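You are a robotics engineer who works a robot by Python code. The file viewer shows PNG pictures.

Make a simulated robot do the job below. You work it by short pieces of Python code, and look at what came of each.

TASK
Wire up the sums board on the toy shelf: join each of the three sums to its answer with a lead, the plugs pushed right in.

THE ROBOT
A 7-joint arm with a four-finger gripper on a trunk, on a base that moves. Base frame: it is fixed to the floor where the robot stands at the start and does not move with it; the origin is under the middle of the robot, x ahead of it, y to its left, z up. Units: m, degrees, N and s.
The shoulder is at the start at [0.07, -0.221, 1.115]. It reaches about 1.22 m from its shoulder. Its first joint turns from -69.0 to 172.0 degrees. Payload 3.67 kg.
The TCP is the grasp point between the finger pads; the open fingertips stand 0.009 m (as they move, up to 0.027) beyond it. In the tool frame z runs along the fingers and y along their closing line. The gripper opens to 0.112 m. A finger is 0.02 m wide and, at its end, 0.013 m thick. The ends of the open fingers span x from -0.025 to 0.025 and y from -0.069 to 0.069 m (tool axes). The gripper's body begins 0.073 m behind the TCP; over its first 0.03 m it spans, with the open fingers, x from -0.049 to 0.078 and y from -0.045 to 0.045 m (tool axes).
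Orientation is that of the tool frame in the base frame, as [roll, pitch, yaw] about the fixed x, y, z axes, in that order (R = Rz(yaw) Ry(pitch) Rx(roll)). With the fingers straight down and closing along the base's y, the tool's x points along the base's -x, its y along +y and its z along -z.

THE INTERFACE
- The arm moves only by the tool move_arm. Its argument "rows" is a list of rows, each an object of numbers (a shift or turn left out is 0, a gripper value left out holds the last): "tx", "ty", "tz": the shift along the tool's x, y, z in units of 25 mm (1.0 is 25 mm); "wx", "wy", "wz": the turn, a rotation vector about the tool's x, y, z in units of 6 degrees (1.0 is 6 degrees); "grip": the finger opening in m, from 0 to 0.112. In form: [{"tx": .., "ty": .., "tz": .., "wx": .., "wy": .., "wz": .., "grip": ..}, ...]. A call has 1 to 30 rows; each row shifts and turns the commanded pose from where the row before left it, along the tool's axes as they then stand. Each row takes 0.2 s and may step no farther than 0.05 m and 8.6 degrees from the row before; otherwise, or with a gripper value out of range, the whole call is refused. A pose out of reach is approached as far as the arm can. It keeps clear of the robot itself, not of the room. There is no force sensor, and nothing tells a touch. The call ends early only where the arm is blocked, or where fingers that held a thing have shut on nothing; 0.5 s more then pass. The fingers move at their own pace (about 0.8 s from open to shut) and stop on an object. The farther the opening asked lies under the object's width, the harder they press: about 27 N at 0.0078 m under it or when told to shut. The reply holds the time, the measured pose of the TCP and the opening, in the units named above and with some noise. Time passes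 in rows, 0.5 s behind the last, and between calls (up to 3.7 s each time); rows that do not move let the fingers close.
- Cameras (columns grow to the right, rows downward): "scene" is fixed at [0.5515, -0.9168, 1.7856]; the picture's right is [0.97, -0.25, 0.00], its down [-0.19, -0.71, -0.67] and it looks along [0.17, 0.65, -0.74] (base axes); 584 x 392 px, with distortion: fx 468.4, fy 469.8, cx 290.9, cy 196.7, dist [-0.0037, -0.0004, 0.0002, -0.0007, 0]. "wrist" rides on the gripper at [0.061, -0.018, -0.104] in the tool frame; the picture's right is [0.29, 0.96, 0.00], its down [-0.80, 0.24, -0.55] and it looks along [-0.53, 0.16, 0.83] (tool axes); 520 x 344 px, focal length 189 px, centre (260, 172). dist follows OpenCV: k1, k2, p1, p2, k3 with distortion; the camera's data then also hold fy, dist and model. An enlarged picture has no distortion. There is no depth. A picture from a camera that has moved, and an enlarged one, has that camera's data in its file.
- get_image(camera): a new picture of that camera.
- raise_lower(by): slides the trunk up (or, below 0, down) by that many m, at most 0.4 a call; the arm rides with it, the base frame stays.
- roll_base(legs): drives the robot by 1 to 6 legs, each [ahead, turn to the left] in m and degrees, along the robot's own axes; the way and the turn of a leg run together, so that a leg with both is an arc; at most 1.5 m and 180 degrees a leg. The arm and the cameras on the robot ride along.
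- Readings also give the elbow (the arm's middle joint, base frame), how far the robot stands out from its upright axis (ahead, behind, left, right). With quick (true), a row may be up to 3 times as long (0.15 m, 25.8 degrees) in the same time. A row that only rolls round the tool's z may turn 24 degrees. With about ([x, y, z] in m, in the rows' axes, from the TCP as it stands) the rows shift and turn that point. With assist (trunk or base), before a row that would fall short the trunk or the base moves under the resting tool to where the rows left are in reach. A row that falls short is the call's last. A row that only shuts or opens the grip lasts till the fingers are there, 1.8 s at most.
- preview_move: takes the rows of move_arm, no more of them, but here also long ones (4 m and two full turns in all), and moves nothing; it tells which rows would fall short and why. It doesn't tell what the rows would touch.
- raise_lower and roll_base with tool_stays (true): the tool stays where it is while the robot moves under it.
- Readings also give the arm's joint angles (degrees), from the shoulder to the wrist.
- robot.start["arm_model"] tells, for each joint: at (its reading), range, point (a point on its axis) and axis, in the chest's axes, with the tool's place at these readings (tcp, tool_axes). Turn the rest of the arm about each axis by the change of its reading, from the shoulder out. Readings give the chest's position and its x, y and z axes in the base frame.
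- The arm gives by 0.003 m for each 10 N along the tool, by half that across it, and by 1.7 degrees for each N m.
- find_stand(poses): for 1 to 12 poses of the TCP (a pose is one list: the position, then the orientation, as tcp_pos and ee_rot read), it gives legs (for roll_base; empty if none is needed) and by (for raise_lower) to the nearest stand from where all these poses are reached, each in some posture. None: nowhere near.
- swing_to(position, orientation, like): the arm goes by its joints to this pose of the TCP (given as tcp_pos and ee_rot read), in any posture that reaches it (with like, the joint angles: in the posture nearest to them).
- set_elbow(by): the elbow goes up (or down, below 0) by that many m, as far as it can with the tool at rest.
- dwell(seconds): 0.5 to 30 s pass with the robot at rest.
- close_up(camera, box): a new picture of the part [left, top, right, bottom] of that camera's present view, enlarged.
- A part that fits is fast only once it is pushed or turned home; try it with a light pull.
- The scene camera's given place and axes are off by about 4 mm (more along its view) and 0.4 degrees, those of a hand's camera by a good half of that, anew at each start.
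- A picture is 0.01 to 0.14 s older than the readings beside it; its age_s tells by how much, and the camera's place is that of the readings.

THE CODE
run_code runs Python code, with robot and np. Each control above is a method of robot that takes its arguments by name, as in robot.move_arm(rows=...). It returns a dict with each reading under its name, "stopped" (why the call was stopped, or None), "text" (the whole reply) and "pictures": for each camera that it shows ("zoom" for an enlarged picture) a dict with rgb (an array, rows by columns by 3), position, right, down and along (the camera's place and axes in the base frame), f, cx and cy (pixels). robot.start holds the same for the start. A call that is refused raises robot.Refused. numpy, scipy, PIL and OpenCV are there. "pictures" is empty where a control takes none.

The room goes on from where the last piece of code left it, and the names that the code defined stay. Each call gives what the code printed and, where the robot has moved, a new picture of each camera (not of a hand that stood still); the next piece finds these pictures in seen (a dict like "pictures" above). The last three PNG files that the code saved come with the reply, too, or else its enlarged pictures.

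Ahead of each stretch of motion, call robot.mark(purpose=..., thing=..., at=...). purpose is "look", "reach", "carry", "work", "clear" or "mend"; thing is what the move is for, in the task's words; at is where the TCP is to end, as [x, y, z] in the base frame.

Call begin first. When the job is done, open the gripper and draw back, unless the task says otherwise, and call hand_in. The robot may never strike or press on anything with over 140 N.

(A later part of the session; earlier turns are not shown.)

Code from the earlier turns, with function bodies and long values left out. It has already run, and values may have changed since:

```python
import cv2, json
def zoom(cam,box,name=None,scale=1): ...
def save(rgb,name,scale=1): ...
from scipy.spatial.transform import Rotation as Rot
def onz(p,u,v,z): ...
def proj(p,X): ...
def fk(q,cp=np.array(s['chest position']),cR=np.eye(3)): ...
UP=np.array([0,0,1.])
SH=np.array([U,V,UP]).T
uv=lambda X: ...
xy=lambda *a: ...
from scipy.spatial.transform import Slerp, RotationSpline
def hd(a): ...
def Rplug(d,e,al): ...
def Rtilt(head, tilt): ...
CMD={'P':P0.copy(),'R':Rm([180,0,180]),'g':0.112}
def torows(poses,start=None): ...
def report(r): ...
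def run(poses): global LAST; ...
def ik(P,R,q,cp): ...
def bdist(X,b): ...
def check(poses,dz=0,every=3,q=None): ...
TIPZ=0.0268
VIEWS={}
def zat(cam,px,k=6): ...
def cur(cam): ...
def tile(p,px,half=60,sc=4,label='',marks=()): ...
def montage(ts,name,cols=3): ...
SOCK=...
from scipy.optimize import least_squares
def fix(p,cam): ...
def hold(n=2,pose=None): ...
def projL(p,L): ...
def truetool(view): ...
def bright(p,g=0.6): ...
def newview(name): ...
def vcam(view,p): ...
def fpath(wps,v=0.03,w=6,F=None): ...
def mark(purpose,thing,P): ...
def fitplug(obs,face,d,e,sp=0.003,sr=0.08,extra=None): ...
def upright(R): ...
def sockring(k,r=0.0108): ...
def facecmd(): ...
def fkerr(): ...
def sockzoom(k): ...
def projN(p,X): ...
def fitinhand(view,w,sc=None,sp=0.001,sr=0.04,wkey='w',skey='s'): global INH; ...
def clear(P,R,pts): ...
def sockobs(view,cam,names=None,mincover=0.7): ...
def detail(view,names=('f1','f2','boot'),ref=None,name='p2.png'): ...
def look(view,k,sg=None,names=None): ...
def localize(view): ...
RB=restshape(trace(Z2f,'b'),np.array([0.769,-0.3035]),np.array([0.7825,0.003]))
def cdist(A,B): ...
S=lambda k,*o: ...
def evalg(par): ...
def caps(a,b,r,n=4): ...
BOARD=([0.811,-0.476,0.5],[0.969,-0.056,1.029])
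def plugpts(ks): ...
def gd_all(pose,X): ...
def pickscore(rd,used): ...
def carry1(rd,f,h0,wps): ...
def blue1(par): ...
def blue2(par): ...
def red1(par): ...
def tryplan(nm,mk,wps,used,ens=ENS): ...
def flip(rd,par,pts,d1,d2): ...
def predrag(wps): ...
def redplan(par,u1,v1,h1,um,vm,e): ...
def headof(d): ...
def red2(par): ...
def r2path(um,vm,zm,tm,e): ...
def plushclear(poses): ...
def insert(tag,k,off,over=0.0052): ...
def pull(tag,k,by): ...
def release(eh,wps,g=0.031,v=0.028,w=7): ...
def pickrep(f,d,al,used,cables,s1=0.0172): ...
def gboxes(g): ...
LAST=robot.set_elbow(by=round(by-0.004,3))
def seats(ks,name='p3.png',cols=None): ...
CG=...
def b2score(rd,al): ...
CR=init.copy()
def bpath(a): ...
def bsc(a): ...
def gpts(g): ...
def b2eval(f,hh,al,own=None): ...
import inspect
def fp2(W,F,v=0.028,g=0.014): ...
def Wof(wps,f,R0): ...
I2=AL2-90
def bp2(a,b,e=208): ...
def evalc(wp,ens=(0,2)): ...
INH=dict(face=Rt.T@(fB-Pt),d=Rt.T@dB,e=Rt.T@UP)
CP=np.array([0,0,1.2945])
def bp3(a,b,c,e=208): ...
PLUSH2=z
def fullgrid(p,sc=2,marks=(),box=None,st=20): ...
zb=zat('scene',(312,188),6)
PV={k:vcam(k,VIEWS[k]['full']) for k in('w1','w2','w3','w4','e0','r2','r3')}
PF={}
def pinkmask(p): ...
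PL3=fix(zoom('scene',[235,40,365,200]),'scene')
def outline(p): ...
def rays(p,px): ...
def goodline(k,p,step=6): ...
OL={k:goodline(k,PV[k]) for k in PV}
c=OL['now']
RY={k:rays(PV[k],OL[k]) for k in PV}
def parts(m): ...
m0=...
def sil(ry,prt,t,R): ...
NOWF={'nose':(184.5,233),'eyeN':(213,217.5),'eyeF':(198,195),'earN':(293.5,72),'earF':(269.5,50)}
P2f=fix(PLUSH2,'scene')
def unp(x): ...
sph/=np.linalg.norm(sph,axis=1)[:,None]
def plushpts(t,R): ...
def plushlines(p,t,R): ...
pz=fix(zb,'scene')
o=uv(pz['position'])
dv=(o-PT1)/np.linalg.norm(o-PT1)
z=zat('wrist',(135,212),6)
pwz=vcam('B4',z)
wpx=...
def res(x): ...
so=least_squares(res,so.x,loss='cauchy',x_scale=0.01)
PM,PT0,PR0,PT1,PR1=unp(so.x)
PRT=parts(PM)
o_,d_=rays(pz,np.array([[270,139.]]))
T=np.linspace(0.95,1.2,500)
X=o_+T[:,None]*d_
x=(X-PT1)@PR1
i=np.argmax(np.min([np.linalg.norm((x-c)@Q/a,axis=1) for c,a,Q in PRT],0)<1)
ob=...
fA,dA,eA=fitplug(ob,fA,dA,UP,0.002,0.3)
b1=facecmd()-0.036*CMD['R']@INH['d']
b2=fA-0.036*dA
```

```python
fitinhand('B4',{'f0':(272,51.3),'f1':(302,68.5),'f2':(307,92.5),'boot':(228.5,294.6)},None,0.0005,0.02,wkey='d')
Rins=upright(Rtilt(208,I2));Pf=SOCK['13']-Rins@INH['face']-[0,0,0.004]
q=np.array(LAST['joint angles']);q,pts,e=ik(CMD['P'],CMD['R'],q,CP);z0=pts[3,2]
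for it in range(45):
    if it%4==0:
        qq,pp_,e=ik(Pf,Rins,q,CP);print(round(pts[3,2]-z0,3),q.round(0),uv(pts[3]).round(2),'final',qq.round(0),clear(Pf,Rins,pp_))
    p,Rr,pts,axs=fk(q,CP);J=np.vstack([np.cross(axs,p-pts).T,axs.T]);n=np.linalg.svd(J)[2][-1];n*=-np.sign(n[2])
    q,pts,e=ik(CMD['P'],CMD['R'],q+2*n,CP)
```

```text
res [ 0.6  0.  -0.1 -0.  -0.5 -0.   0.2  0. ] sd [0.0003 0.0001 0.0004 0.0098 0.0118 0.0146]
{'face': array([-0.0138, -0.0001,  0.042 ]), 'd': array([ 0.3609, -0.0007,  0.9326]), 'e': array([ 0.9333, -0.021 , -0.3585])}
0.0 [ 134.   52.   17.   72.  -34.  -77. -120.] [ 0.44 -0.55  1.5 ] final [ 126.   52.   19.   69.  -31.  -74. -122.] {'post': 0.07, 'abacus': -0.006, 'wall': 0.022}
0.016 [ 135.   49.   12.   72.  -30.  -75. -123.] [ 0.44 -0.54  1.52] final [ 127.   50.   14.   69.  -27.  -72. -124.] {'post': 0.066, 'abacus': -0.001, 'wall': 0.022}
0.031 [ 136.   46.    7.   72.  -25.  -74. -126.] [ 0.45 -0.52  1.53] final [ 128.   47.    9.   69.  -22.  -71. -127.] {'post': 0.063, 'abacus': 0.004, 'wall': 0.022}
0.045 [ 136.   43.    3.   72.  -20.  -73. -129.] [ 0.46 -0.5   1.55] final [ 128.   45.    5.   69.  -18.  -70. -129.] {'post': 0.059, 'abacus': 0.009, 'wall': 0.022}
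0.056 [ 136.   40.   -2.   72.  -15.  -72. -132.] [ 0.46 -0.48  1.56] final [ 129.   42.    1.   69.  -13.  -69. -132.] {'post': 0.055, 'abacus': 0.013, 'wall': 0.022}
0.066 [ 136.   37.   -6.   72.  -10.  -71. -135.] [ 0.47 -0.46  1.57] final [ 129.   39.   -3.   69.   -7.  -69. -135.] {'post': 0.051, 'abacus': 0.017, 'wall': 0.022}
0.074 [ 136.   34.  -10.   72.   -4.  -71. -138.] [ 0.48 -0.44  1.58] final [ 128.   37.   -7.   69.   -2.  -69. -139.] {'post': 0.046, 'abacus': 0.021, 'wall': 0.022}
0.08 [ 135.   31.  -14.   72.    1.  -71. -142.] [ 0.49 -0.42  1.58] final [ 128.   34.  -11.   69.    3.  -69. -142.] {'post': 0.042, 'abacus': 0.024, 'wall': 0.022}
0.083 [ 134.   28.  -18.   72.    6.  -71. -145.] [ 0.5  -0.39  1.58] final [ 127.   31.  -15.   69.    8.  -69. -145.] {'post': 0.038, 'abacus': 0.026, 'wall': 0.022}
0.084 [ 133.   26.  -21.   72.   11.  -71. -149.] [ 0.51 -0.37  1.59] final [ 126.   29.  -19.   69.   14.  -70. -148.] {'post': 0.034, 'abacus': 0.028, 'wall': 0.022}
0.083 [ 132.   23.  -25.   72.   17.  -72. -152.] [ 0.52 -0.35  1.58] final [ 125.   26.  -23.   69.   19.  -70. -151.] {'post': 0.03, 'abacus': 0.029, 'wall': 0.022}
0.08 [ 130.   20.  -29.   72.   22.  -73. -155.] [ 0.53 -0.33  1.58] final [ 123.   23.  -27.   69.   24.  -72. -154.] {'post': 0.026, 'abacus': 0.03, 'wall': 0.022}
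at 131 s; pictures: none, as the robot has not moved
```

```python
mark('carry','plug of the blue lead, to 13',SOCK['13']-Rins@INH['face'])
LAST=robot.set_elbow(by=0.076);report(LAST)
pl=fpath([(xy(S('13',0.0005,0.001,0.036)),Rins),(xy(S('13',0.0015,-0.0003,0.0172)),Rins)],v=0.014,w=4)
qf=check(pl+[(Pf,Rins,0.005)],every=2);qq,pp_,e=ik(Pf,Rins,qf,CP);assert min(clear(Pf,Rins,pp_).values())>0.018
run(pl+hold(1,pl[-1]));fkerr()
off=look('B5','13',np.array([.002]*3+[.003]*3));detail('B5',('f0','f1','f2','boot'))
```

```text
stopped: None | uvz [ 0.855  -0.4665  1.1353] err mm [-0.6  1.2  0.8] rot err [ 0.04  0.1  -0.19] gap 0.014
   q [136.6, 35.5, -8.2, 73.2, -7.0, -70.5, -136.9] elbow [ 0.4748 -0.4488  1.5747] chest [0.0007, 0.0003, 1.2944]
0 [ 0.858 -0.47   1.128] [ 135.   36.   -8.   72.   -6.  -71. -137.] el [ 0.48 -0.45  1.57] {'post': 0.078, 'abacus': 0.068, 'wall': 0.027} 
2 [ 0.865 -0.478  1.101] [ 132.   37.   -7.   69.   -5.  -71. -136.] el [ 0.49 -0.46  1.54] {'post': 0.067, 'abacus': 0.048, 'wall': 0.022} 
4 [ 0.867 -0.48   1.081] [ 130.   38.   -6.   69.   -5.  -70. -137.] el [ 0.5  -0.46  1.53] {'post': 0.058, 'abacus': 0.033, 'wall': 0.021} 
5 [ 0.865 -0.479  1.059] [ 128.   38.   -6.   69.   -5.  -69. -137.] el [ 0.5  -0.46  1.52] {'post': 0.048, 'abacus': 0.019, 'wall': 0.022} 
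stopped: None | uvz [ 0.8669 -0.479   1.0822] err mm [0.3 0.8 1.6] rot err [-0.31  0.05 -0.39] gap 0.014
   q [130.1, 37.3, -6.2, 69.0, -4.5, -70.1, -137.1] elbow [ 0.4982 -0.4577  1.5311] chest [0.0001, -0.0008, 1.2959]
   fk-cmd mm [-1.   1.3  0.2] [-0.13  0.1  -0.36]
B5 18 [249.5 173.3] r 0.0106 cover 0.36 
B5 12 [252.5 175.3] r 0.0108 cover 1.00 used
B5 8 [248.4 177.6] r 0.0109 cover 0.53 used
B5 13 [246.5 179. ] r 0.0110 cover 0.50 used
B5 7+6 [248.4 174.5] r 0.0111 cover 0.83 used
B5 3x6 [248.6 176.6] r 0.0113 cover 0.47 used
B5 15-7 [247.  180.2] r 0.0113 cover 0.78 used
   loc [-0.   0.1  0.1 -0.9  0.5 -0.2] res [-0.1  0.   0.2  0.5 -0.1 -0.2 -0.1 -0.2  0.  -0.2 -0.   0.1]
tip-socket mm [0.72 0.3  4.01] dir [-0.0005 -0.001  -1.    ]
wrist {'tip': [259.9, 89.4], 'f0': [260.7, 120.2], 'f1': [285.3, 134.7], 'f2': [289.1, 154.9], 'f4': [242.4, 169.2], 'boot': [223.7, 325.4]}
scene {'tip': [287.8, 216.2], 'f0': [308.3, 213.6], 'f1': [290.6, 216.8], 'f2': [274.4, 207.0], 'f4': [278.1, 176.1], 'boot': [308.2, 134.8]}
{'f0': [272.7, 51.3], 'f1': [301.9, 68.5], 'f2': [306.3, 92.5], 'boot': [228.8, 294.7]}
at 134 s; pictures: scene, wrist, p1.png, p2.png
```

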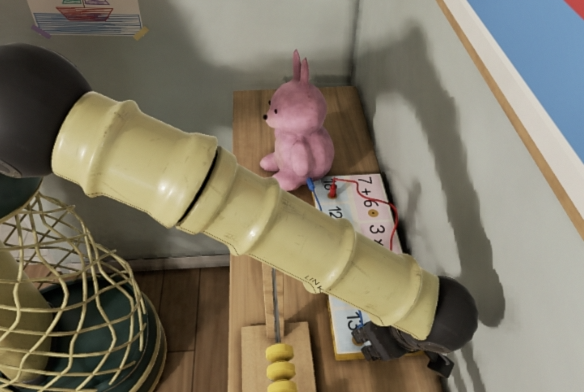

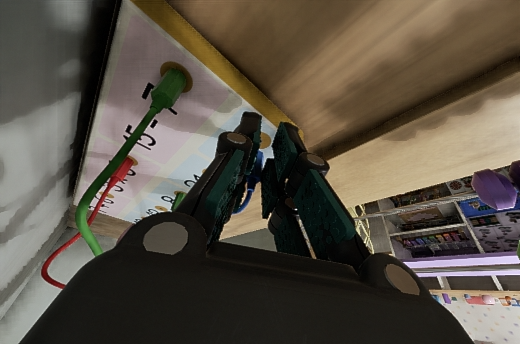

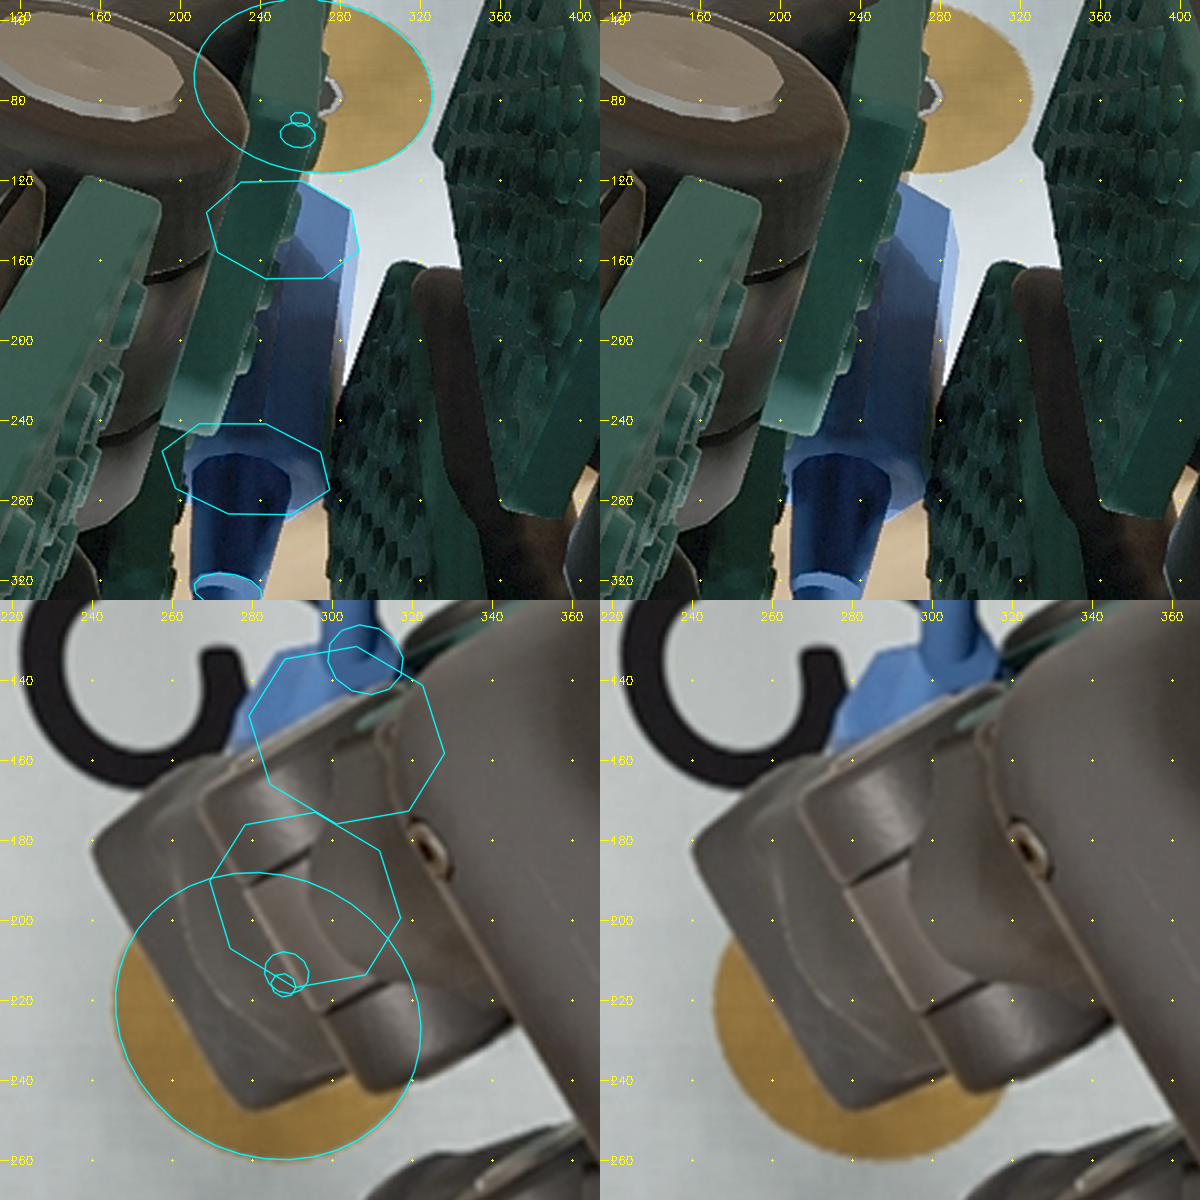

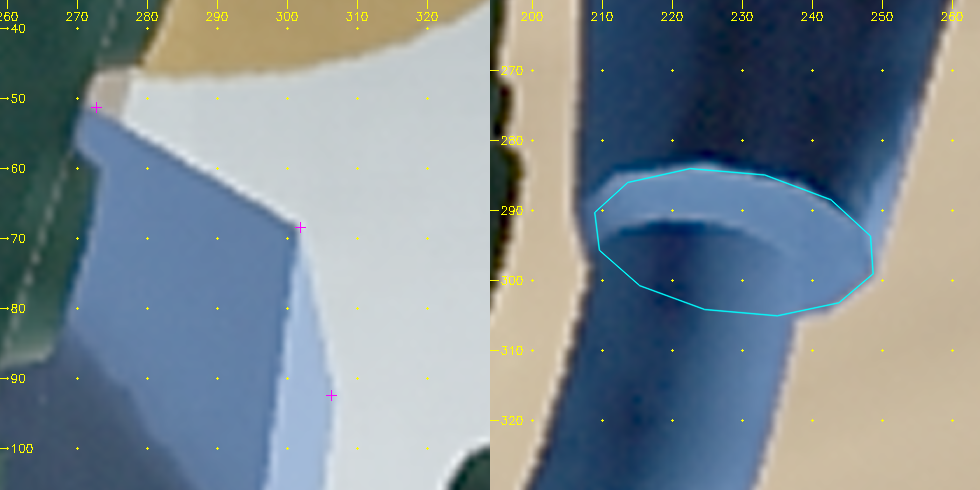

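```python
mark('work','plug of the blue lead, into 13',SOCK['13']-CMD['R']@INH['face'])
home=insert('B6','13',off,over=0.0055)
```

```text
stopped: None | uvz [ 0.8657 -0.4788  1.0719] err mm [-0.4  1.2  1.3] rot err [-0.41 -0.04 -0.39] gap 0.014
   q [129.3, 37.4, -5.9, 68.9, -4.6, -69.7, -137.2] elbow [ 0.5023 -0.4575  1.5271] chest [-0.0003, -0.0009, 1.2956]
   fk-cmd mm [-0.5  1.8  1.1] [-0.37  0.11 -0.38]
B6a 12 [259.6 169.5] r 0.0104 cover 0.47 
B6a 8 [256.4 166.9] r 0.0107 cover 0.50 used
B6a 13 [258.1 169. ] r 0.0108 cover 0.39 
B6a 7+6 [261.3 167. ] r 0.0108 cover 0.89 used
B6a 3x6 [256.2 169.7] r 0.0111 cover 0.47 used
B6a 15-7 [255.9 169.7] r 0.0112 cover 0.78 used
   loc [-0.5 -0.6  1.4 -0.4 -1.3  0.3] res [-0.1  0.1 -0.2  0.3 -0.  -0.6  0.2  0.1]
tip-socket mm [ 0.1  -0.37 -4.32] dir [-0.0022 -0.0029 -1.    ]
wrist {'tip': [259.9, 89.4], 'f0': [260.7, 120.2], 'f1': [285.3, 134.7], 'f2': [289.1, 154.9], 'f4': [242.4, 169.2], 'boot': [223.7, 325.4]}
scene {'tip': [285.6, 216.6], 'f0': [306.1, 214.2], 'f1': [288.4, 217.3], 'f2': [272.4, 207.6], 'f4': [276.1, 176.7], 'boot': [306.0, 136.0]}
stopped: None | uvz [ 0.8657 -0.4771  1.0648] err mm [-0.3  3.   7.2] rot err [-0.11 -0.35 -0.39] gap 0.014
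   q [128.4, 37.9, -5.3, 68.4, -4.4, -69.6, -137.6] elbow [ 0.5063 -0.4614  1.5201] chest [-0.0013, -0.0009, 1.295]
   fk-cmd mm [0.5 0.9 5.6] [-0.08 -0.39 -0.48]
B6b 8 [252.2 169.8] r 0.0108 cover 0.47 used
B6b 13 [250.  174.7] r 0.0108 cover 0.36 
B6b 7+6 [254.4 170.5] r 0.0108 cover 0.78 used
B6b 3x6 [250.3 170.5] r 0.0112 cover 0.47 used
B6b 15-7 [248.  169.9] r 0.0112 cover 0.78 used
   loc [-1.1  0.2  3.7 -0.3 -0.2  0.1] res [ 0.2  0.4 -0.4  0.1  0.3 -0.5 -0.1  0.1]
tip-socket mm [ -0.23   0.22 -12.6 ] dir [-0.0023  0.0064 -1.    ]
wrist {'tip': [259.9, 89.4], 'f0': [260.7, 120.2], 'f1': [285.3, 134.7], 'f2': [289.1, 154.9], 'f4': [242.4, 169.2], 'boot': [223.7, 325.4]}
scene {'tip': [283.8, 215.8], 'f0': [304.3, 214.0], 'f1': [286.6, 217.2], 'f2': [270.5, 207.3], 'f4': [274.3, 176.2], 'boot': [304.3, 137.1]}
at 137 s; pictures: scene, wrist, p1.png
```

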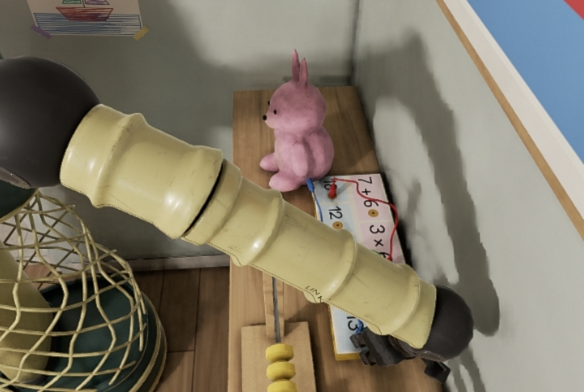

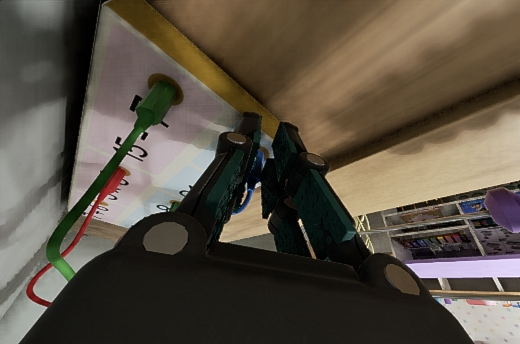

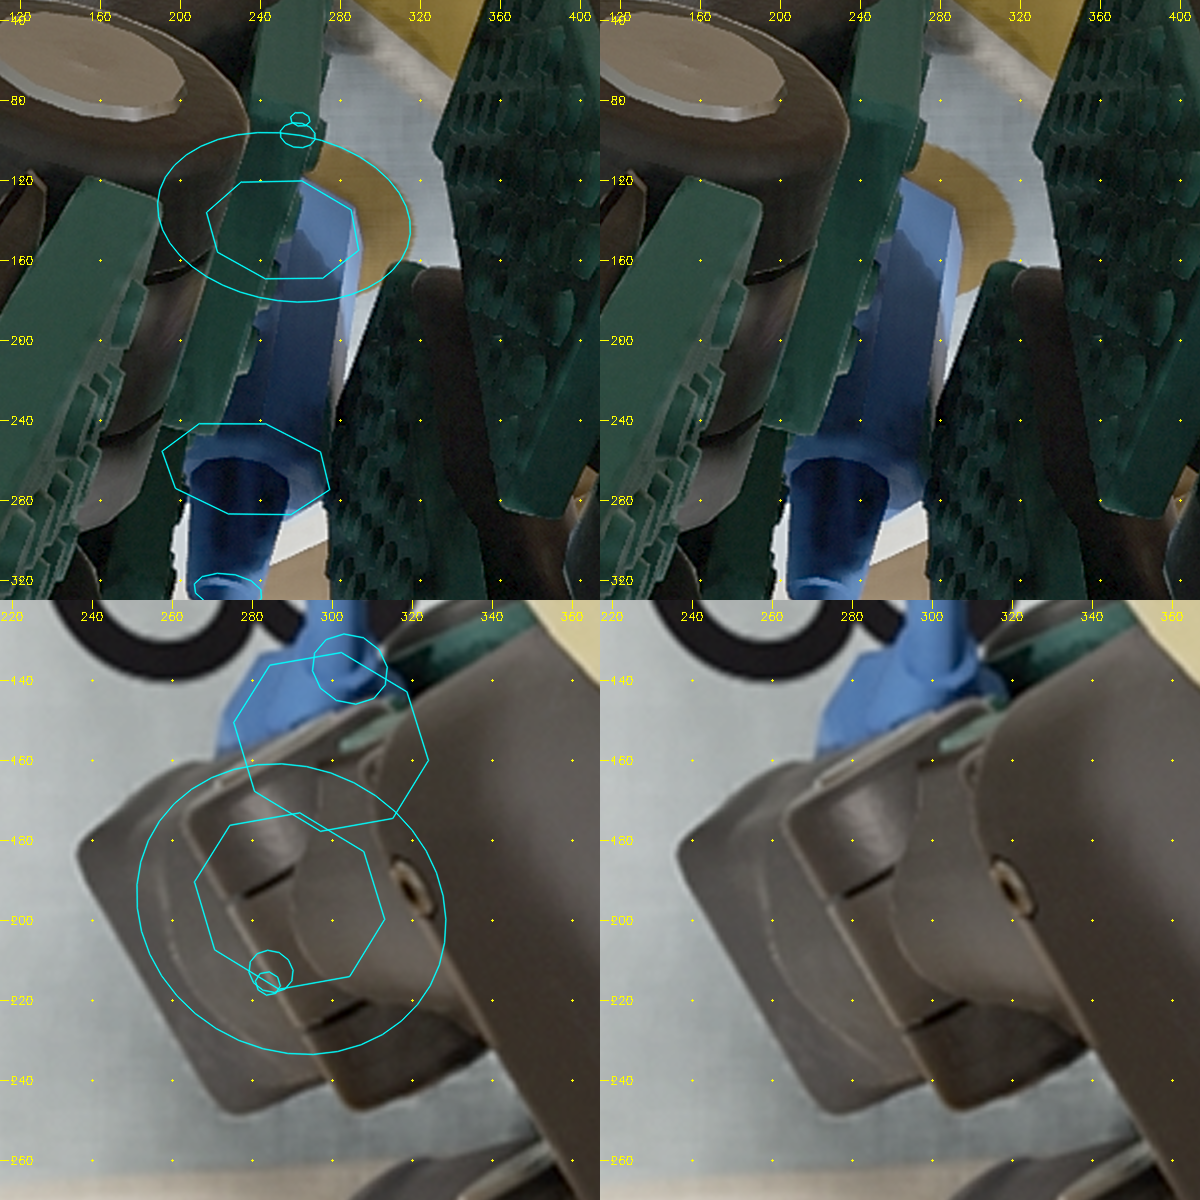

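```python
Pt,Rt=truetool('B6b');print('corner above board mm',1000*((Pt+Rt@[0.025,0,TIPZ])[2]-SOCK['13'][2]))
for vv,k in(('r7b','18'),('s7b','3x6')):
    Pt,Rt=truetool(vv);print(vv,1000*((Pt+Rt@[0.025,0,TIPZ])[2]-SOCK[k][2]),1000*(Pt-VIEWS[vv]['cmd']['P'])[2])
pull('B7','13',0.0068)
```

```text
corner above board mm 0.7824548979684653
r7b 1.0600782043483914 5.407911462495418
s7b 0.6766796745056869 6.467350655621873
stopped: None | uvz [ 0.8658 -0.4769  1.065 ] err mm [-0.2  3.1  0.6] rot err [-0.31  0.05 -0.39] gap 0.014
   q [128.8, 37.7, -5.6, 69.0, -4.7, -69.2, -137.3] elbow [ 0.5023 -0.459   1.5249] chest [0.0004, -0.001, 1.2949]
   fk-cmd mm [-1.4  1.6 -0.4] [-0.31  0.01 -0.37]
at 139 s; pictures: scene, wrist, p1.png
```

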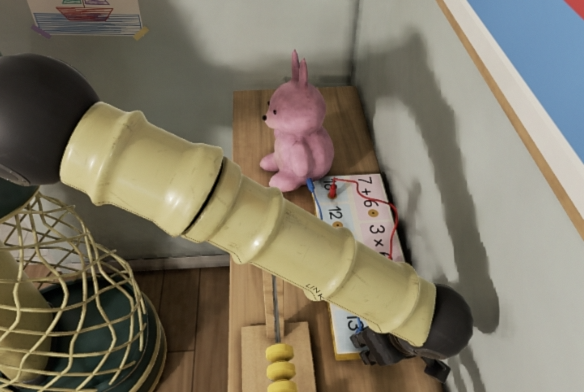

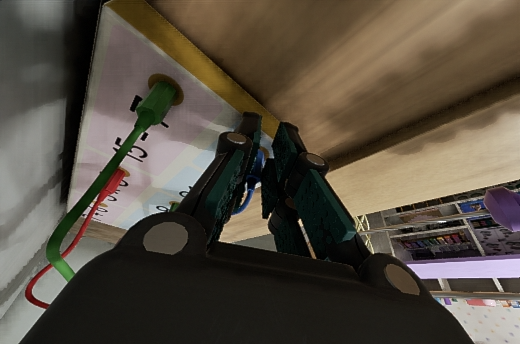

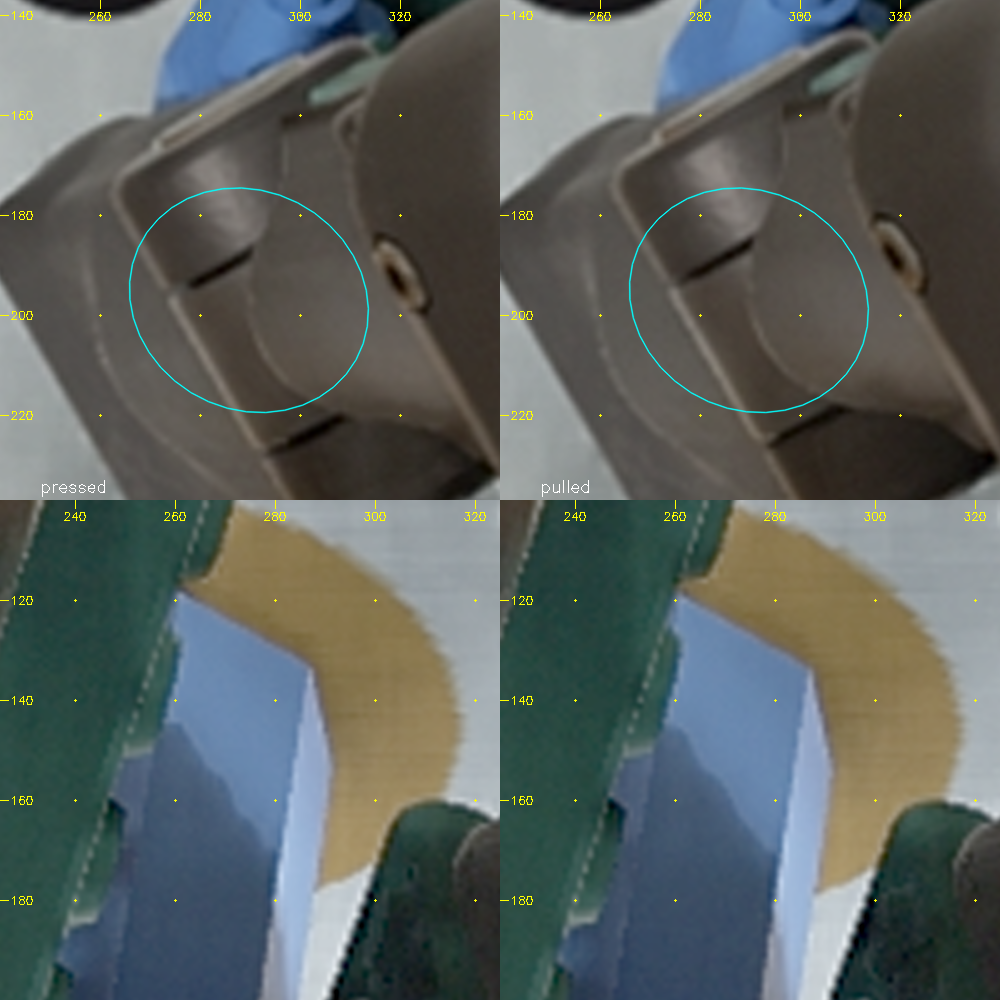

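```python
pull('B8','13',0.0006)
z=zat('scene',(312,188),6);pz2=fix(z,'scene');save(fullgrid(bright(pz2,0.75),3,box=(130,40,530,340)),'p2.png')
```

```text
stopped: None | uvz [ 0.8659 -0.477   1.065 ] err mm [-0.1  3.  -0. ] rot err [-0.41  0.16 -0.39] gap 0.014
   q [128.9, 37.7, -5.6, 69.1, -4.7, -69.1, -137.3] elbow [ 0.5046 -0.4585  1.5242] chest [0.0006, -0.0011, 1.2949]
   fk-cmd mm [-1.4  2.  -0.5] [-0.22  0.04 -0.42]
at 141 s; pictures: scene, wrist, p1.png, p2.png
```

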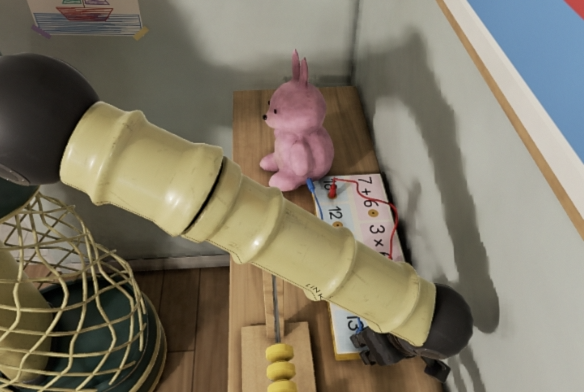

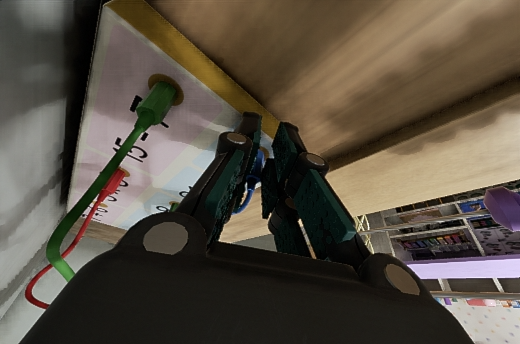

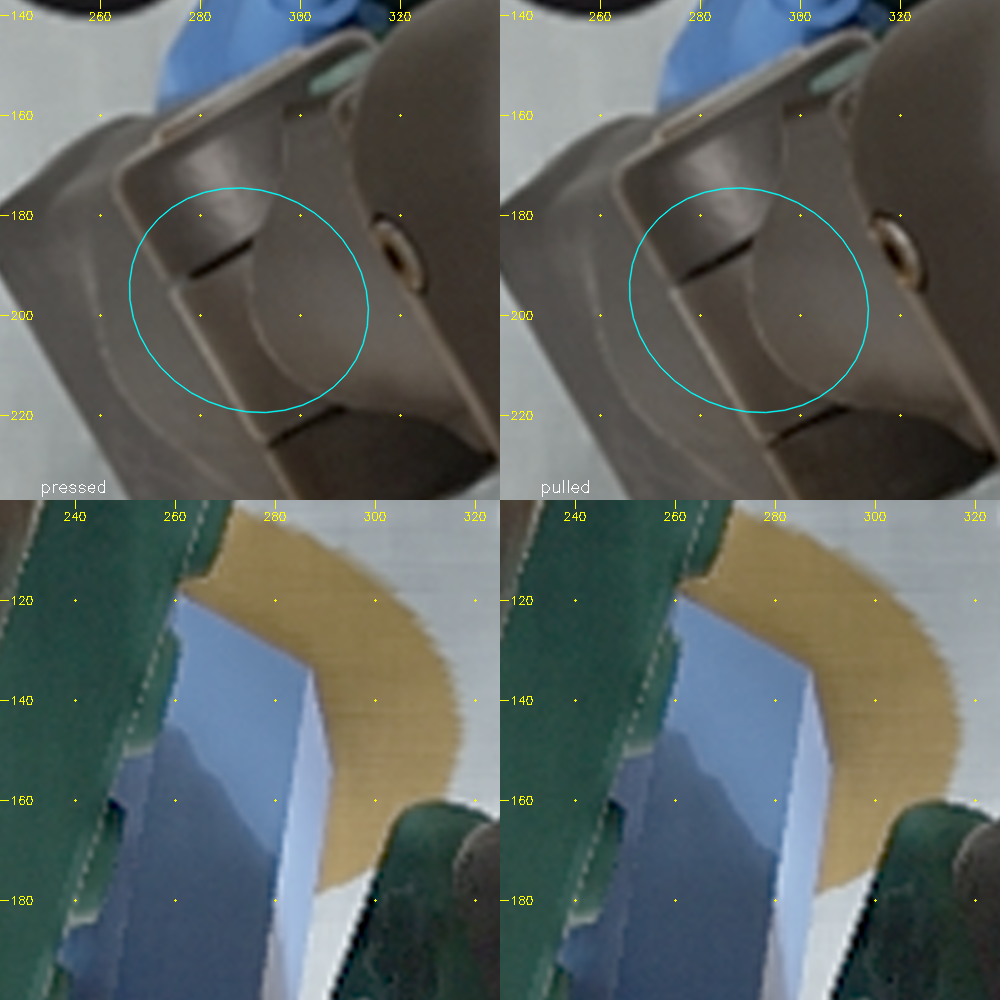

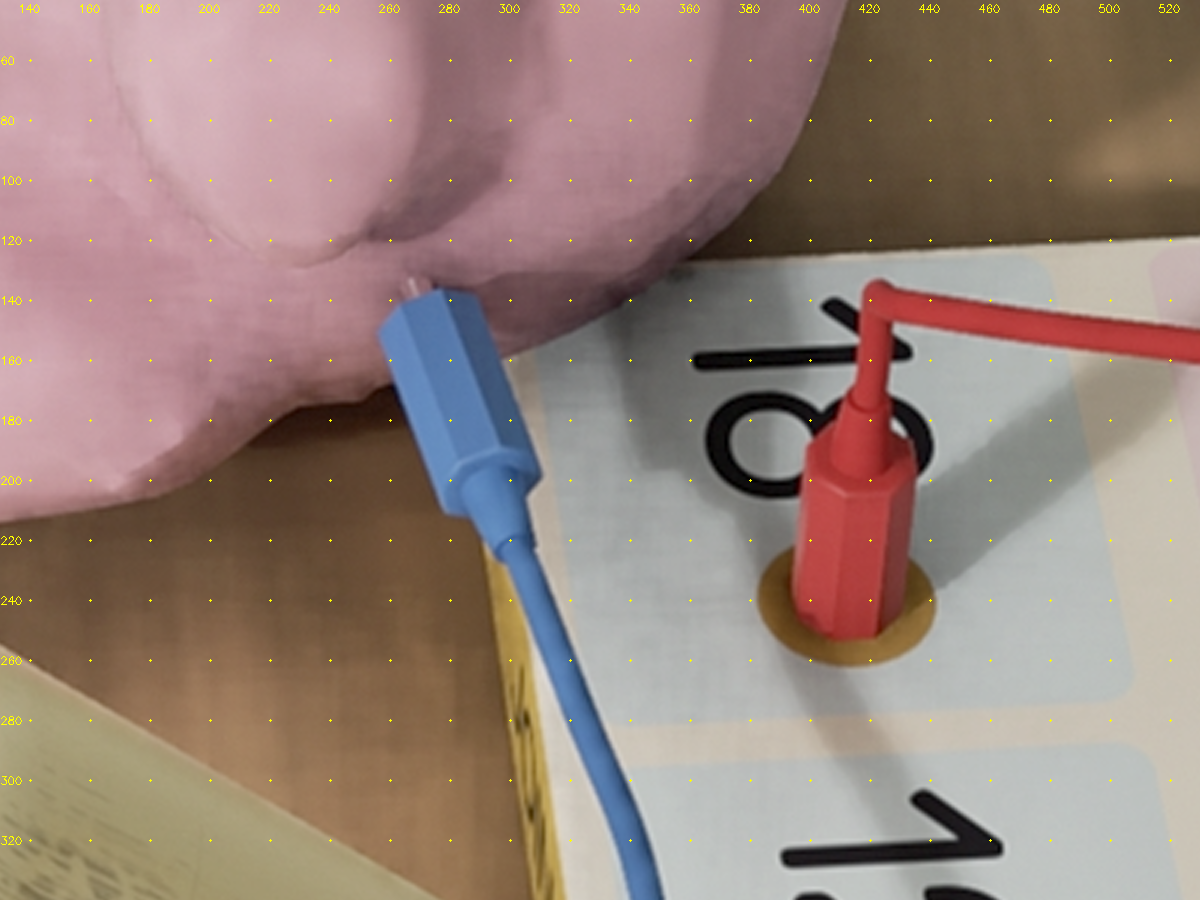

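```python
ob=[(pz2,'f0',(275,136.3),1),(pz2,'f1',(288,138),1),(pz2,'f7',(262,143.5),1.5),(pz2,'f6',(256,150.5),1),(pz2,'r0',(293.5,189),1),(pz2,'r1',(306,190),1),(pz2,'r7',(281,196),1),(pz2,'r2',(310.5,197.5),1),(pz2,'r6',(276.5,205),1),(pz2,'boot',(301.5,222),1)]
fA=onz(pz2,272.5,146,1.044);fA,dA,eA=fitplug(ob,fA,hd(10),UP,0.001,0.3);print(uv(fA),uv(dA),headof(dA),np.degrees(np.arcsin(-dA[2])),uv(eA))
PLNOW=np.vstack(plushpts(PT1+[0,-.004,.004],PR1))@SH.T
def airgrip(f,d,al,s1,roll=0,dep=0.0056):
    e=UP-d*d[2];e/=np.linalg.norm(e);e=Rot.from_rotvec(d*np.radians(roll)).apply(e);R=Rplug(d,e,al);c=f-s1*d-dep*e
    return c-R@np.array([-0.025,0,TIPZ]),R
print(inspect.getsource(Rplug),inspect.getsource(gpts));print(uv(CR).round(3)[::2].tolist(),uv(CG).round(3)[::2].tolist())
def geval(P,R,g=0.024):
    pose=(P,R,g);G=P+gpts(g)@R.T
    return {k:round(float(v),3) for k,v in dict(board=bdist(G,BOARD).min(),plugs=gd_all(pose,plugpts(['8','18'])).min()-0.007,green=gd_all(pose,CG).min(),red=gd_all(pose,CR).min(),plush=gd_all(pose,PLNOW).min()).items()},uv(P-0.221*R[:,2]).round(3)
for roll in(0,-20,-35,-50,-70):
    for al,s1 in((69,0.019),(66,0.021)):
        print(roll,al,*geval(*airgrip(fA,dA,al,s1,roll)))
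```

```text
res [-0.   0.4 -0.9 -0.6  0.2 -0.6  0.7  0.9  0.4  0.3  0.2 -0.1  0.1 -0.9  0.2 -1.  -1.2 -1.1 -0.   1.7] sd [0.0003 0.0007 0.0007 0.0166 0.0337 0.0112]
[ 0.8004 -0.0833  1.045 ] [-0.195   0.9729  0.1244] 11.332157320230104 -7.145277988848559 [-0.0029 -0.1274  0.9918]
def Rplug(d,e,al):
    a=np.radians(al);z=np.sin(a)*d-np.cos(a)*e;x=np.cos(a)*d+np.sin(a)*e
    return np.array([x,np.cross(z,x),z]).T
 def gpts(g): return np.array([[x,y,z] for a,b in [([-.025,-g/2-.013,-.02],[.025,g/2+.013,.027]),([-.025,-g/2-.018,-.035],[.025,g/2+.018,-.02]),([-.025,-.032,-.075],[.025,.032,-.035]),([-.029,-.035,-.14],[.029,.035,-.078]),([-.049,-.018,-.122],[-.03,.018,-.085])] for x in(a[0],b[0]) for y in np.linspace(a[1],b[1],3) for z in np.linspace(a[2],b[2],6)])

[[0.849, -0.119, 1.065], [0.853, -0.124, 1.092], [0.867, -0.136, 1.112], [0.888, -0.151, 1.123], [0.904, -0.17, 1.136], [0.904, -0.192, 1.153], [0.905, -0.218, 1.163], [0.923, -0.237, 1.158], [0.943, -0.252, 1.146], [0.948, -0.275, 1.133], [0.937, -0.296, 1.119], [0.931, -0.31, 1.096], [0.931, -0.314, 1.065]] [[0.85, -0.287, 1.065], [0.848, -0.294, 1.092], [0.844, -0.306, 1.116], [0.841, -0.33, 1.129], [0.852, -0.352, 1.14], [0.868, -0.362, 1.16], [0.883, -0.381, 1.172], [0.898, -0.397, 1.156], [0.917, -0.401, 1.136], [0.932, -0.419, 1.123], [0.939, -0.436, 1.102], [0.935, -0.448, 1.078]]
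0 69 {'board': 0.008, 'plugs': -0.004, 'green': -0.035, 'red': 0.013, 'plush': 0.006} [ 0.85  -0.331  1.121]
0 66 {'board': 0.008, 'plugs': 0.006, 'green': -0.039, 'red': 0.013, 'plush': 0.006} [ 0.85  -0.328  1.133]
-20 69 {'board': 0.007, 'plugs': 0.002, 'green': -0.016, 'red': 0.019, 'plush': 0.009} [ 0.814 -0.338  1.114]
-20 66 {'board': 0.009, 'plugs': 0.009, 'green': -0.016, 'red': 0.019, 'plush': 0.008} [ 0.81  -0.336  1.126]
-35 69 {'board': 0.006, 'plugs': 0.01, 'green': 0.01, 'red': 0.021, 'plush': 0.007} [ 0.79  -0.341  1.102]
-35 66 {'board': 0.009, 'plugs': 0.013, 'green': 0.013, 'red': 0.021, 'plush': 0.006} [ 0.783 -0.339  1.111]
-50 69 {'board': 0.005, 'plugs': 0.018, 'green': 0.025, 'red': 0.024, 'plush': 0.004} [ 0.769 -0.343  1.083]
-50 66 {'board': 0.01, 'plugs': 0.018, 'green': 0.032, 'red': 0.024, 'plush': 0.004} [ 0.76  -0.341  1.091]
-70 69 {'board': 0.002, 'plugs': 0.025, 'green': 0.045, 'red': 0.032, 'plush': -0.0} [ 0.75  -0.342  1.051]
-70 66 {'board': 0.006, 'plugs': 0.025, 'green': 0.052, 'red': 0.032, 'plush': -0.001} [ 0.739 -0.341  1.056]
at 141 s; pictures: none, as the robot has not moved
```

```python
PG,RG=airgrip(fA,dA,68,0.02,-35);eG=RG@[np.sin(np.radians(68)),0,-np.cos(np.radians(68))];print(uv(PG),uv(eG),uv(RG[:,2]))
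Ppre=PG+0.028*eG-0.012*dA
def sl(Ra,Rb,t): return Slerp([0,1],Rot.from_matrix([Ra,Rb]))(t).as_matrix()
Ra=Rtilt(110,0)
wps=[(xy(0.858,-0.468,1.16),Rtilt(196,-14)),(xy(0.83,-0.39,1.232),Rtilt(150,-4)),(xy(0.80,-0.31,1.238),Ra,0.028),(xy(0.772,-0.2,1.195),sl(Ra,RG,0.55),0.026),(Ppre,RG,0.025)]
pl=release(208,wps,w=7.8);qf=check(pl+[(PG,RG,0.025)],every=3)
CB=np.array([xy(0.807,-0.118,1.041)*(1-t)+xy(0.85,-0.44,1.085)*t for t in np.linspace(0,1,30)])
for nm,X in(('green',CG),('red',CR),('blue',CB),('plush',PLNOW)): print(nm,[int(1000*gd_all(p,X).min()) for p in pl+[(PG,RG,0.025)]])
print(len(pl),max(np.linalg.norm([r['wx'],r['wy'],r['wz']])*6 for r in torows(pl)),robot.preview_move(rows=torows(pl[1::2]+pl[-1:]))['text'][:300])
```

```text
[ 0.7923 -0.1237  1.063 ] [-0.5424 -0.2126  0.8128] [ 0.0224  0.9817 -0.1891]
0 [ 0.866 -0.48   1.064] [ 129.   38.   -6.   69.   -5.  -69. -137.] el [ 0.5  -0.46  1.52] {'post': 0.051, 'abacus': 0.023, 'wall': 0.022} 
3 [ 0.868 -0.485  1.103] [ 133.   37.   -8.   70.   -5.  -69. -134.] el [ 0.49 -0.46  1.55] {'post': 0.071, 'abacus': 0.051, 'wall': 0.025} 
6 [ 0.855 -0.461  1.173] [ 142.   30.  -15.   79.   -2.  -62. -118.] el [ 0.46 -0.41  1.62] {'post': 0.092, 'abacus': 0.079, 'wall': 0.063} 
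9 [ 0.841 -0.424  1.216] [146.  21. -20.  86.   4. -57. -98.] el [ 0.44 -0.34  1.68] {'post': 0.066, 'abacus': 0.061, 'wall': 0.091} 
12 [ 0.827 -0.381  1.233] [147.  10. -25.  91.  11. -54. -78.] el [ 0.43 -0.26  1.7 ] {'post': 0.053, 'abacus': 0.053, 'wall': 0.11} 
15 [ 0.809 -0.336  1.237] [146.   1. -28.  95.  19. -54. -58.] el [ 0.43 -0.18  1.71] {'post': 0.027, 'abacus': 0.041, 'wall': 0.125} 
18 [ 0.794 -0.29   1.236] [145.  -2. -29.  95.  26. -62. -42.] el [ 0.43 -0.15  1.7 ] {'post': 0.06, 'abacus': 0.076, 'wall': 0.119} 
21 [ 0.779 -0.244  1.221] [143.   3. -26.  94.  35. -73. -31.] el [ 0.45 -0.18  1.69] {'post': 0.083, 'abacus': 0.096, 'wall': 0.107} 
24 [ 0.772 -0.203  1.197] [140.   8. -23.  95.  45. -79. -22.] el [ 0.47 -0.23  1.67] {'post': 0.075, 'abacus': 0.083, 'wall': 0.108} 
27 [ 0.773 -0.171  1.158] [136.  14. -18.  97.  57. -81. -15.] el [ 0.5  -0.28  1.63] {'post': 0.036, 'abacus': 0.046, 'wall': 0.122} 
30 [ 0.778 -0.145  1.096] [128.  21. -12.  99.  70. -81. -11.] el [ 0.54 -0.33  1.56] {'post': 0.021, 'abacus': 0.032, 'wall': 0.15} 
32 [ 0.792 -0.124  1.063] [123.  22.  -8.  97.  73. -80. -11.] el [ 0.56 -0.32  1.53] {'post': 0.037, 'abacus': 0.048, 'wall': 0.143} 
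green [38, 38, 38, 40, 51, 41, 33, 29, 26, 30, 32, 36, 39, 42, 47, 55, 63, 71, 79, 81, 84, 91, 99, 107, 105, 95, 80, 60, 44, 30, 11, 20, 10]
red [134, 134, 137, 137, 136, 137, 138, 138, 139, 139, 140, 140, 138, 137, 135, 128, 121, 116, 113, 111, 110, 111, 111, 111, 104, 94, 83, 69, 56, 44, 35, 32, 20]
blue [25, 25, 27, 20, 33, 52, 65, 78, 90, 100, 110, 117, 121, 126, 131, 135, 138, 139, 136, 132, 128, 122, 117, 111, 105, 98, 88, 77, 63, 46, 24, 12, -7]
plush [363, 363, 370, 369, 364, 359, 355, 344, 331, 318, 305, 292, 278, 264, 251, 237, 225, 212, 198, 183, 168, 153, 138, 124, 111, 98, 84, 69, 55, 41, 29, 24, 7]
32 7.600839020913521 every row is in reach
at 145 s; pictures: scene, wrist
```

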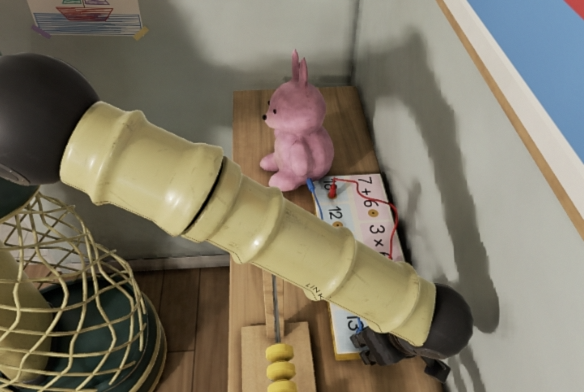

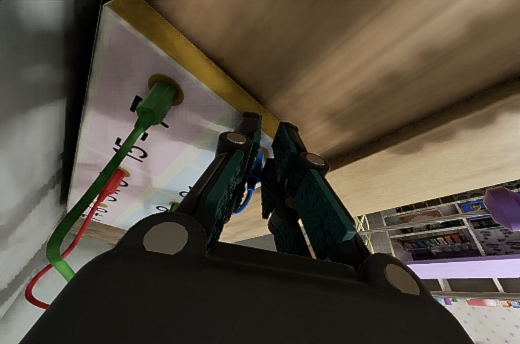

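```python
wps=[(xy(0.858,-0.468,1.16),Rtilt(196,-14)),(xy(0.832,-0.40,1.23),Rtilt(154,-4))]
pl=release(208,wps,w=7.8);print([int(1000*gd_all(p,CG).min()) for p in pl])
mark('clear','plug of the blue lead, in 13',wps[-1][0]);run(pl);fkerr()
newview('C0');VIEWS['C0']['sg']=np.array([.002]*3+[.006]*3);sockobs('C0','wrist',None,mincover=0.45);localize('C0')
z=zat('scene',(312,188),6);pz3=fix(z,'scene');save(fullgrid(bright(pz3,0.75),3,box=(130,40,530,340)),'p2.png')
zc=fix(zoom('scene',[270,160,430,360]),'scene');save(fullgrid(bright(zc,0.8),2.4,box=(130,0,460,391)),'p1.png');seats(['13','15-7','8'])
```

```text
[38, 38, 38, 39, 50, 43, 36, 31, 29, 30, 33, 35, 35]
stopped: None | uvz [ 0.8305 -0.3998  1.2306] err mm [-1.5  0.2  0.6] rot err [ 0.09 -0.   -0.2 ] gap 0.0307
   q [146.9, 13.2, -24.1, 89.8, 8.2, -54.5, -85.6] elbow [ 0.4291 -0.2831  1.6969] chest [0.0001, -0.0011, 1.2949]
   fk-cmd mm [-2.1  0.7  0.4] [ 0.09  0.06 -0.12]
C0 18 [255.4 174.5] r 0.0105 cover 0.47 used
C0 12 [256.3 175.2] r 0.0108 cover 0.78 used
C0 8 [259.3 172.3] r 0.0109 cover 0.75 used
C0 21 [255.5 176.5] r 0.0109 cover 0.72 used
C0 13 [258. 174.] r 0.0110 cover 0.81 used
C0 7+6 [256.9 172.6] r 0.0110 cover 1.00 used
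C0 15-7 [257.1 174.3] r 0.0112 cover 0.78 used
   loc [-0.7 -0.5  0.5 -1.7  2.8 -0.2] res [ 0.8  0.2 -0.8 -0.3 -0.   0.8  0.2 -0.6 -0.  -0.  -0.2 -0.1  0.   0.1]
at 153 s; pictures: scene, wrist, p2.png, p1.png, p3.png
```

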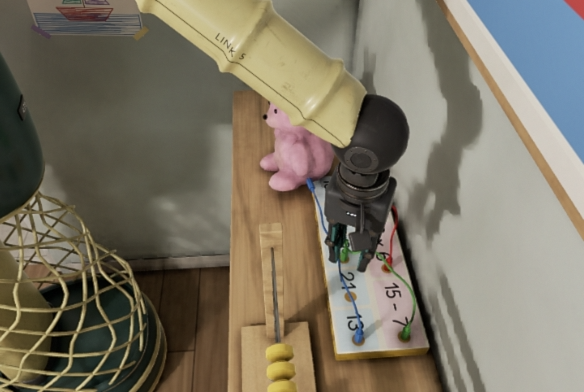

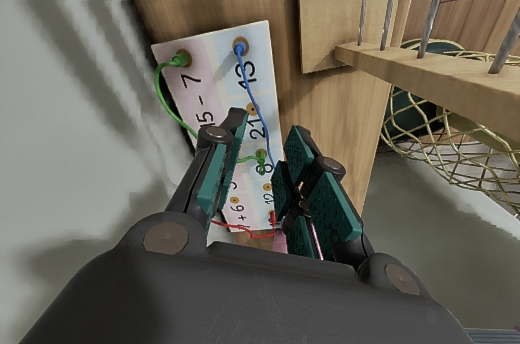

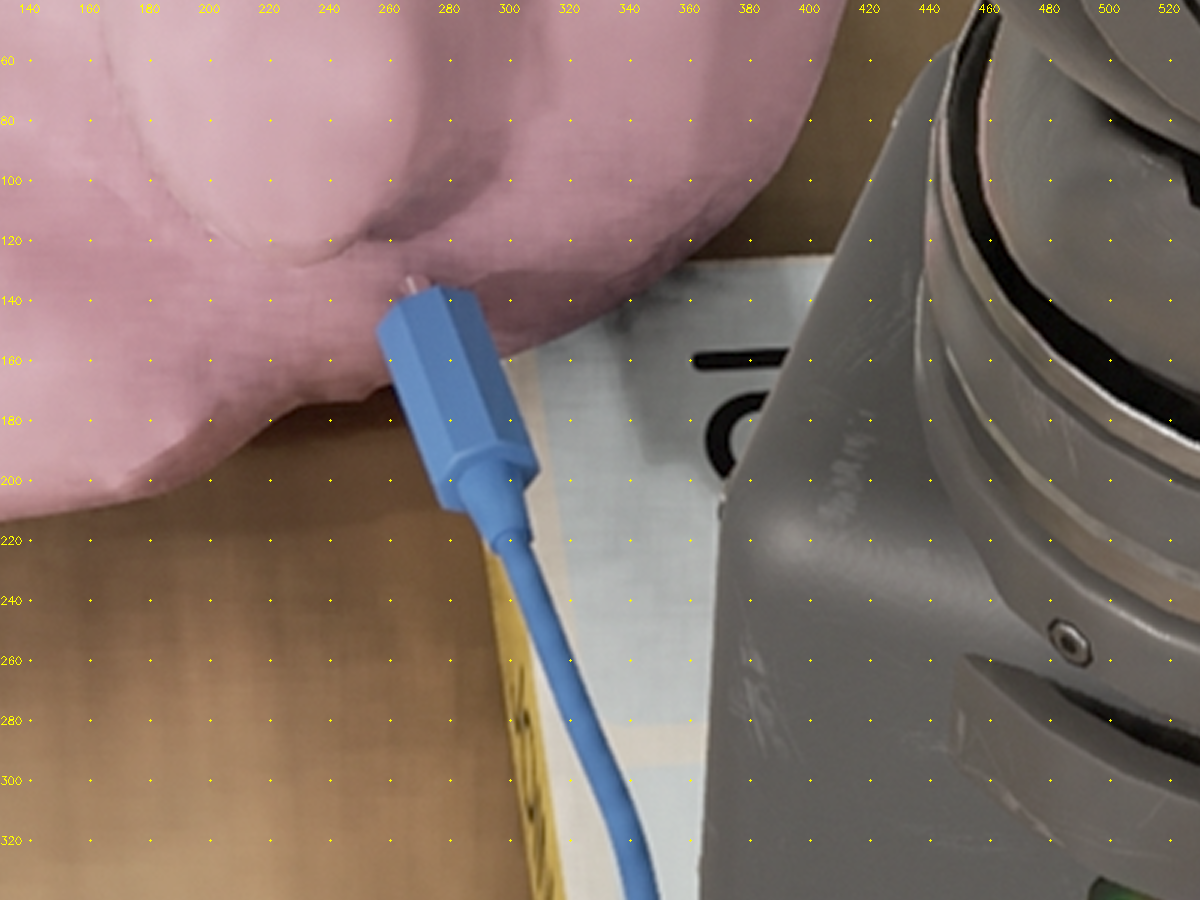

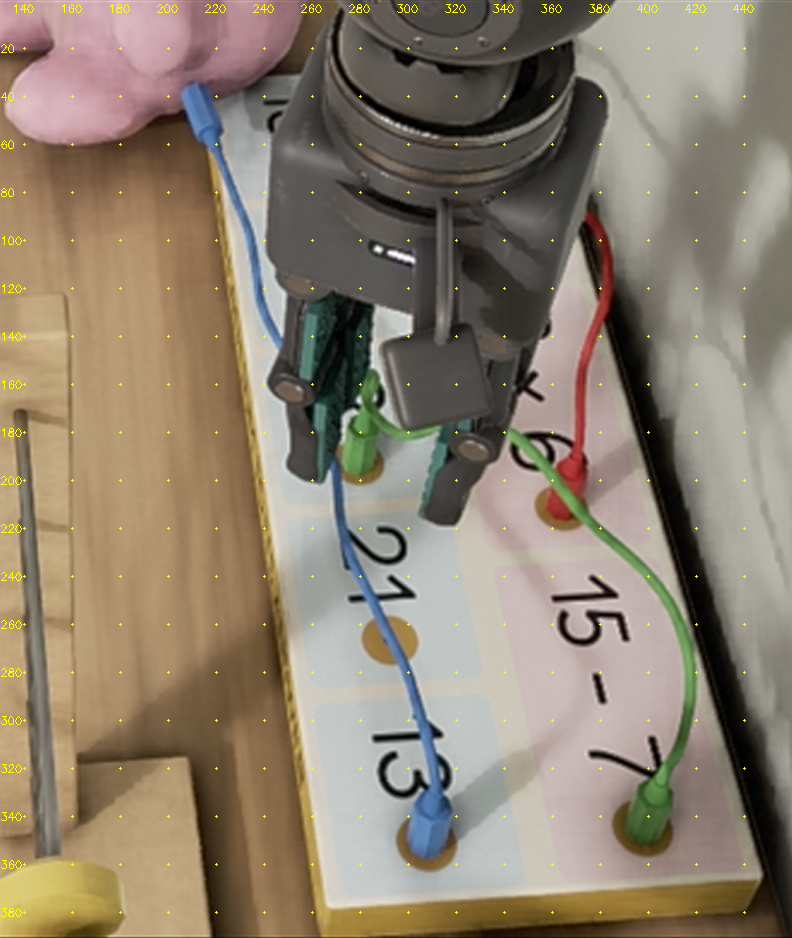

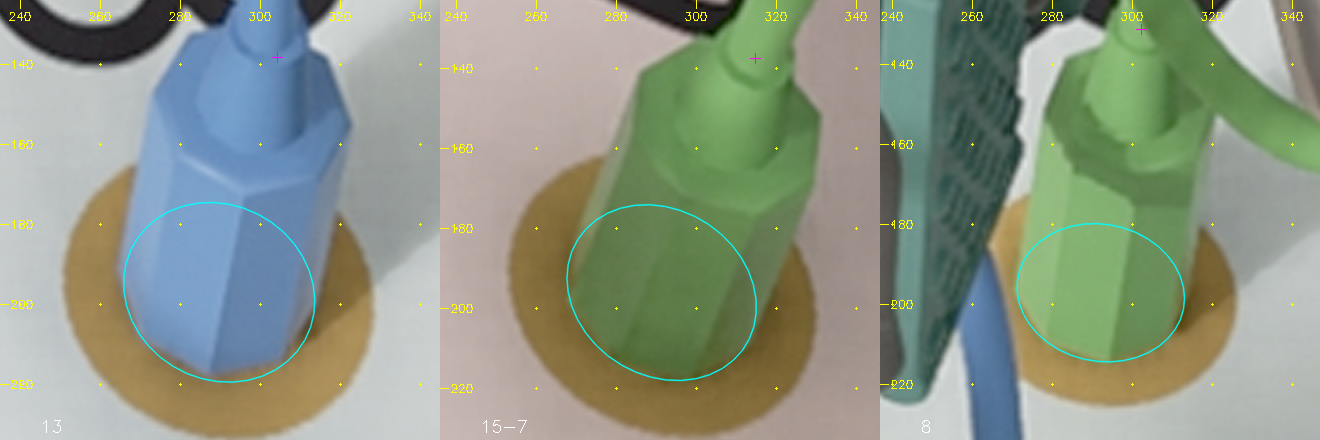

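```python
pw0=vcam('C0',cur('wrist'));ts=[]
for k in('13','15-7'):
    z=bright(vcam('C0',zat('wrist',proj(pw0,SOCK[k]),6)),0.55);c=proj(z,SOCK[k]);ts.append(tile(z,c,70,4,k,projL(z,sockring(k,0.0068)+sockring(k,0.011)+[[SOCK[k]+[0,0,.036]],[SOCK[k]+[0,0,.025]]])))
for k in('13','15-7'):
    z=bright(fix(sockzoom(k),'scene'),0.6);ts.append(tile(z,proj(z,SOCK[k]),40,7,k,projL(z,sockring(k,0.0068)+sockring(k,0.011))))
montage(ts,'p1.png',2)
zwc=vcam('C0',zoom('wrist',[140,25,320,255]));save(fullgrid(bright(zwc,0.6),3,box=(110,0,410,344)),'p2.png')
```

```text
at 155 s; pictures: p1.png, p2.png
```

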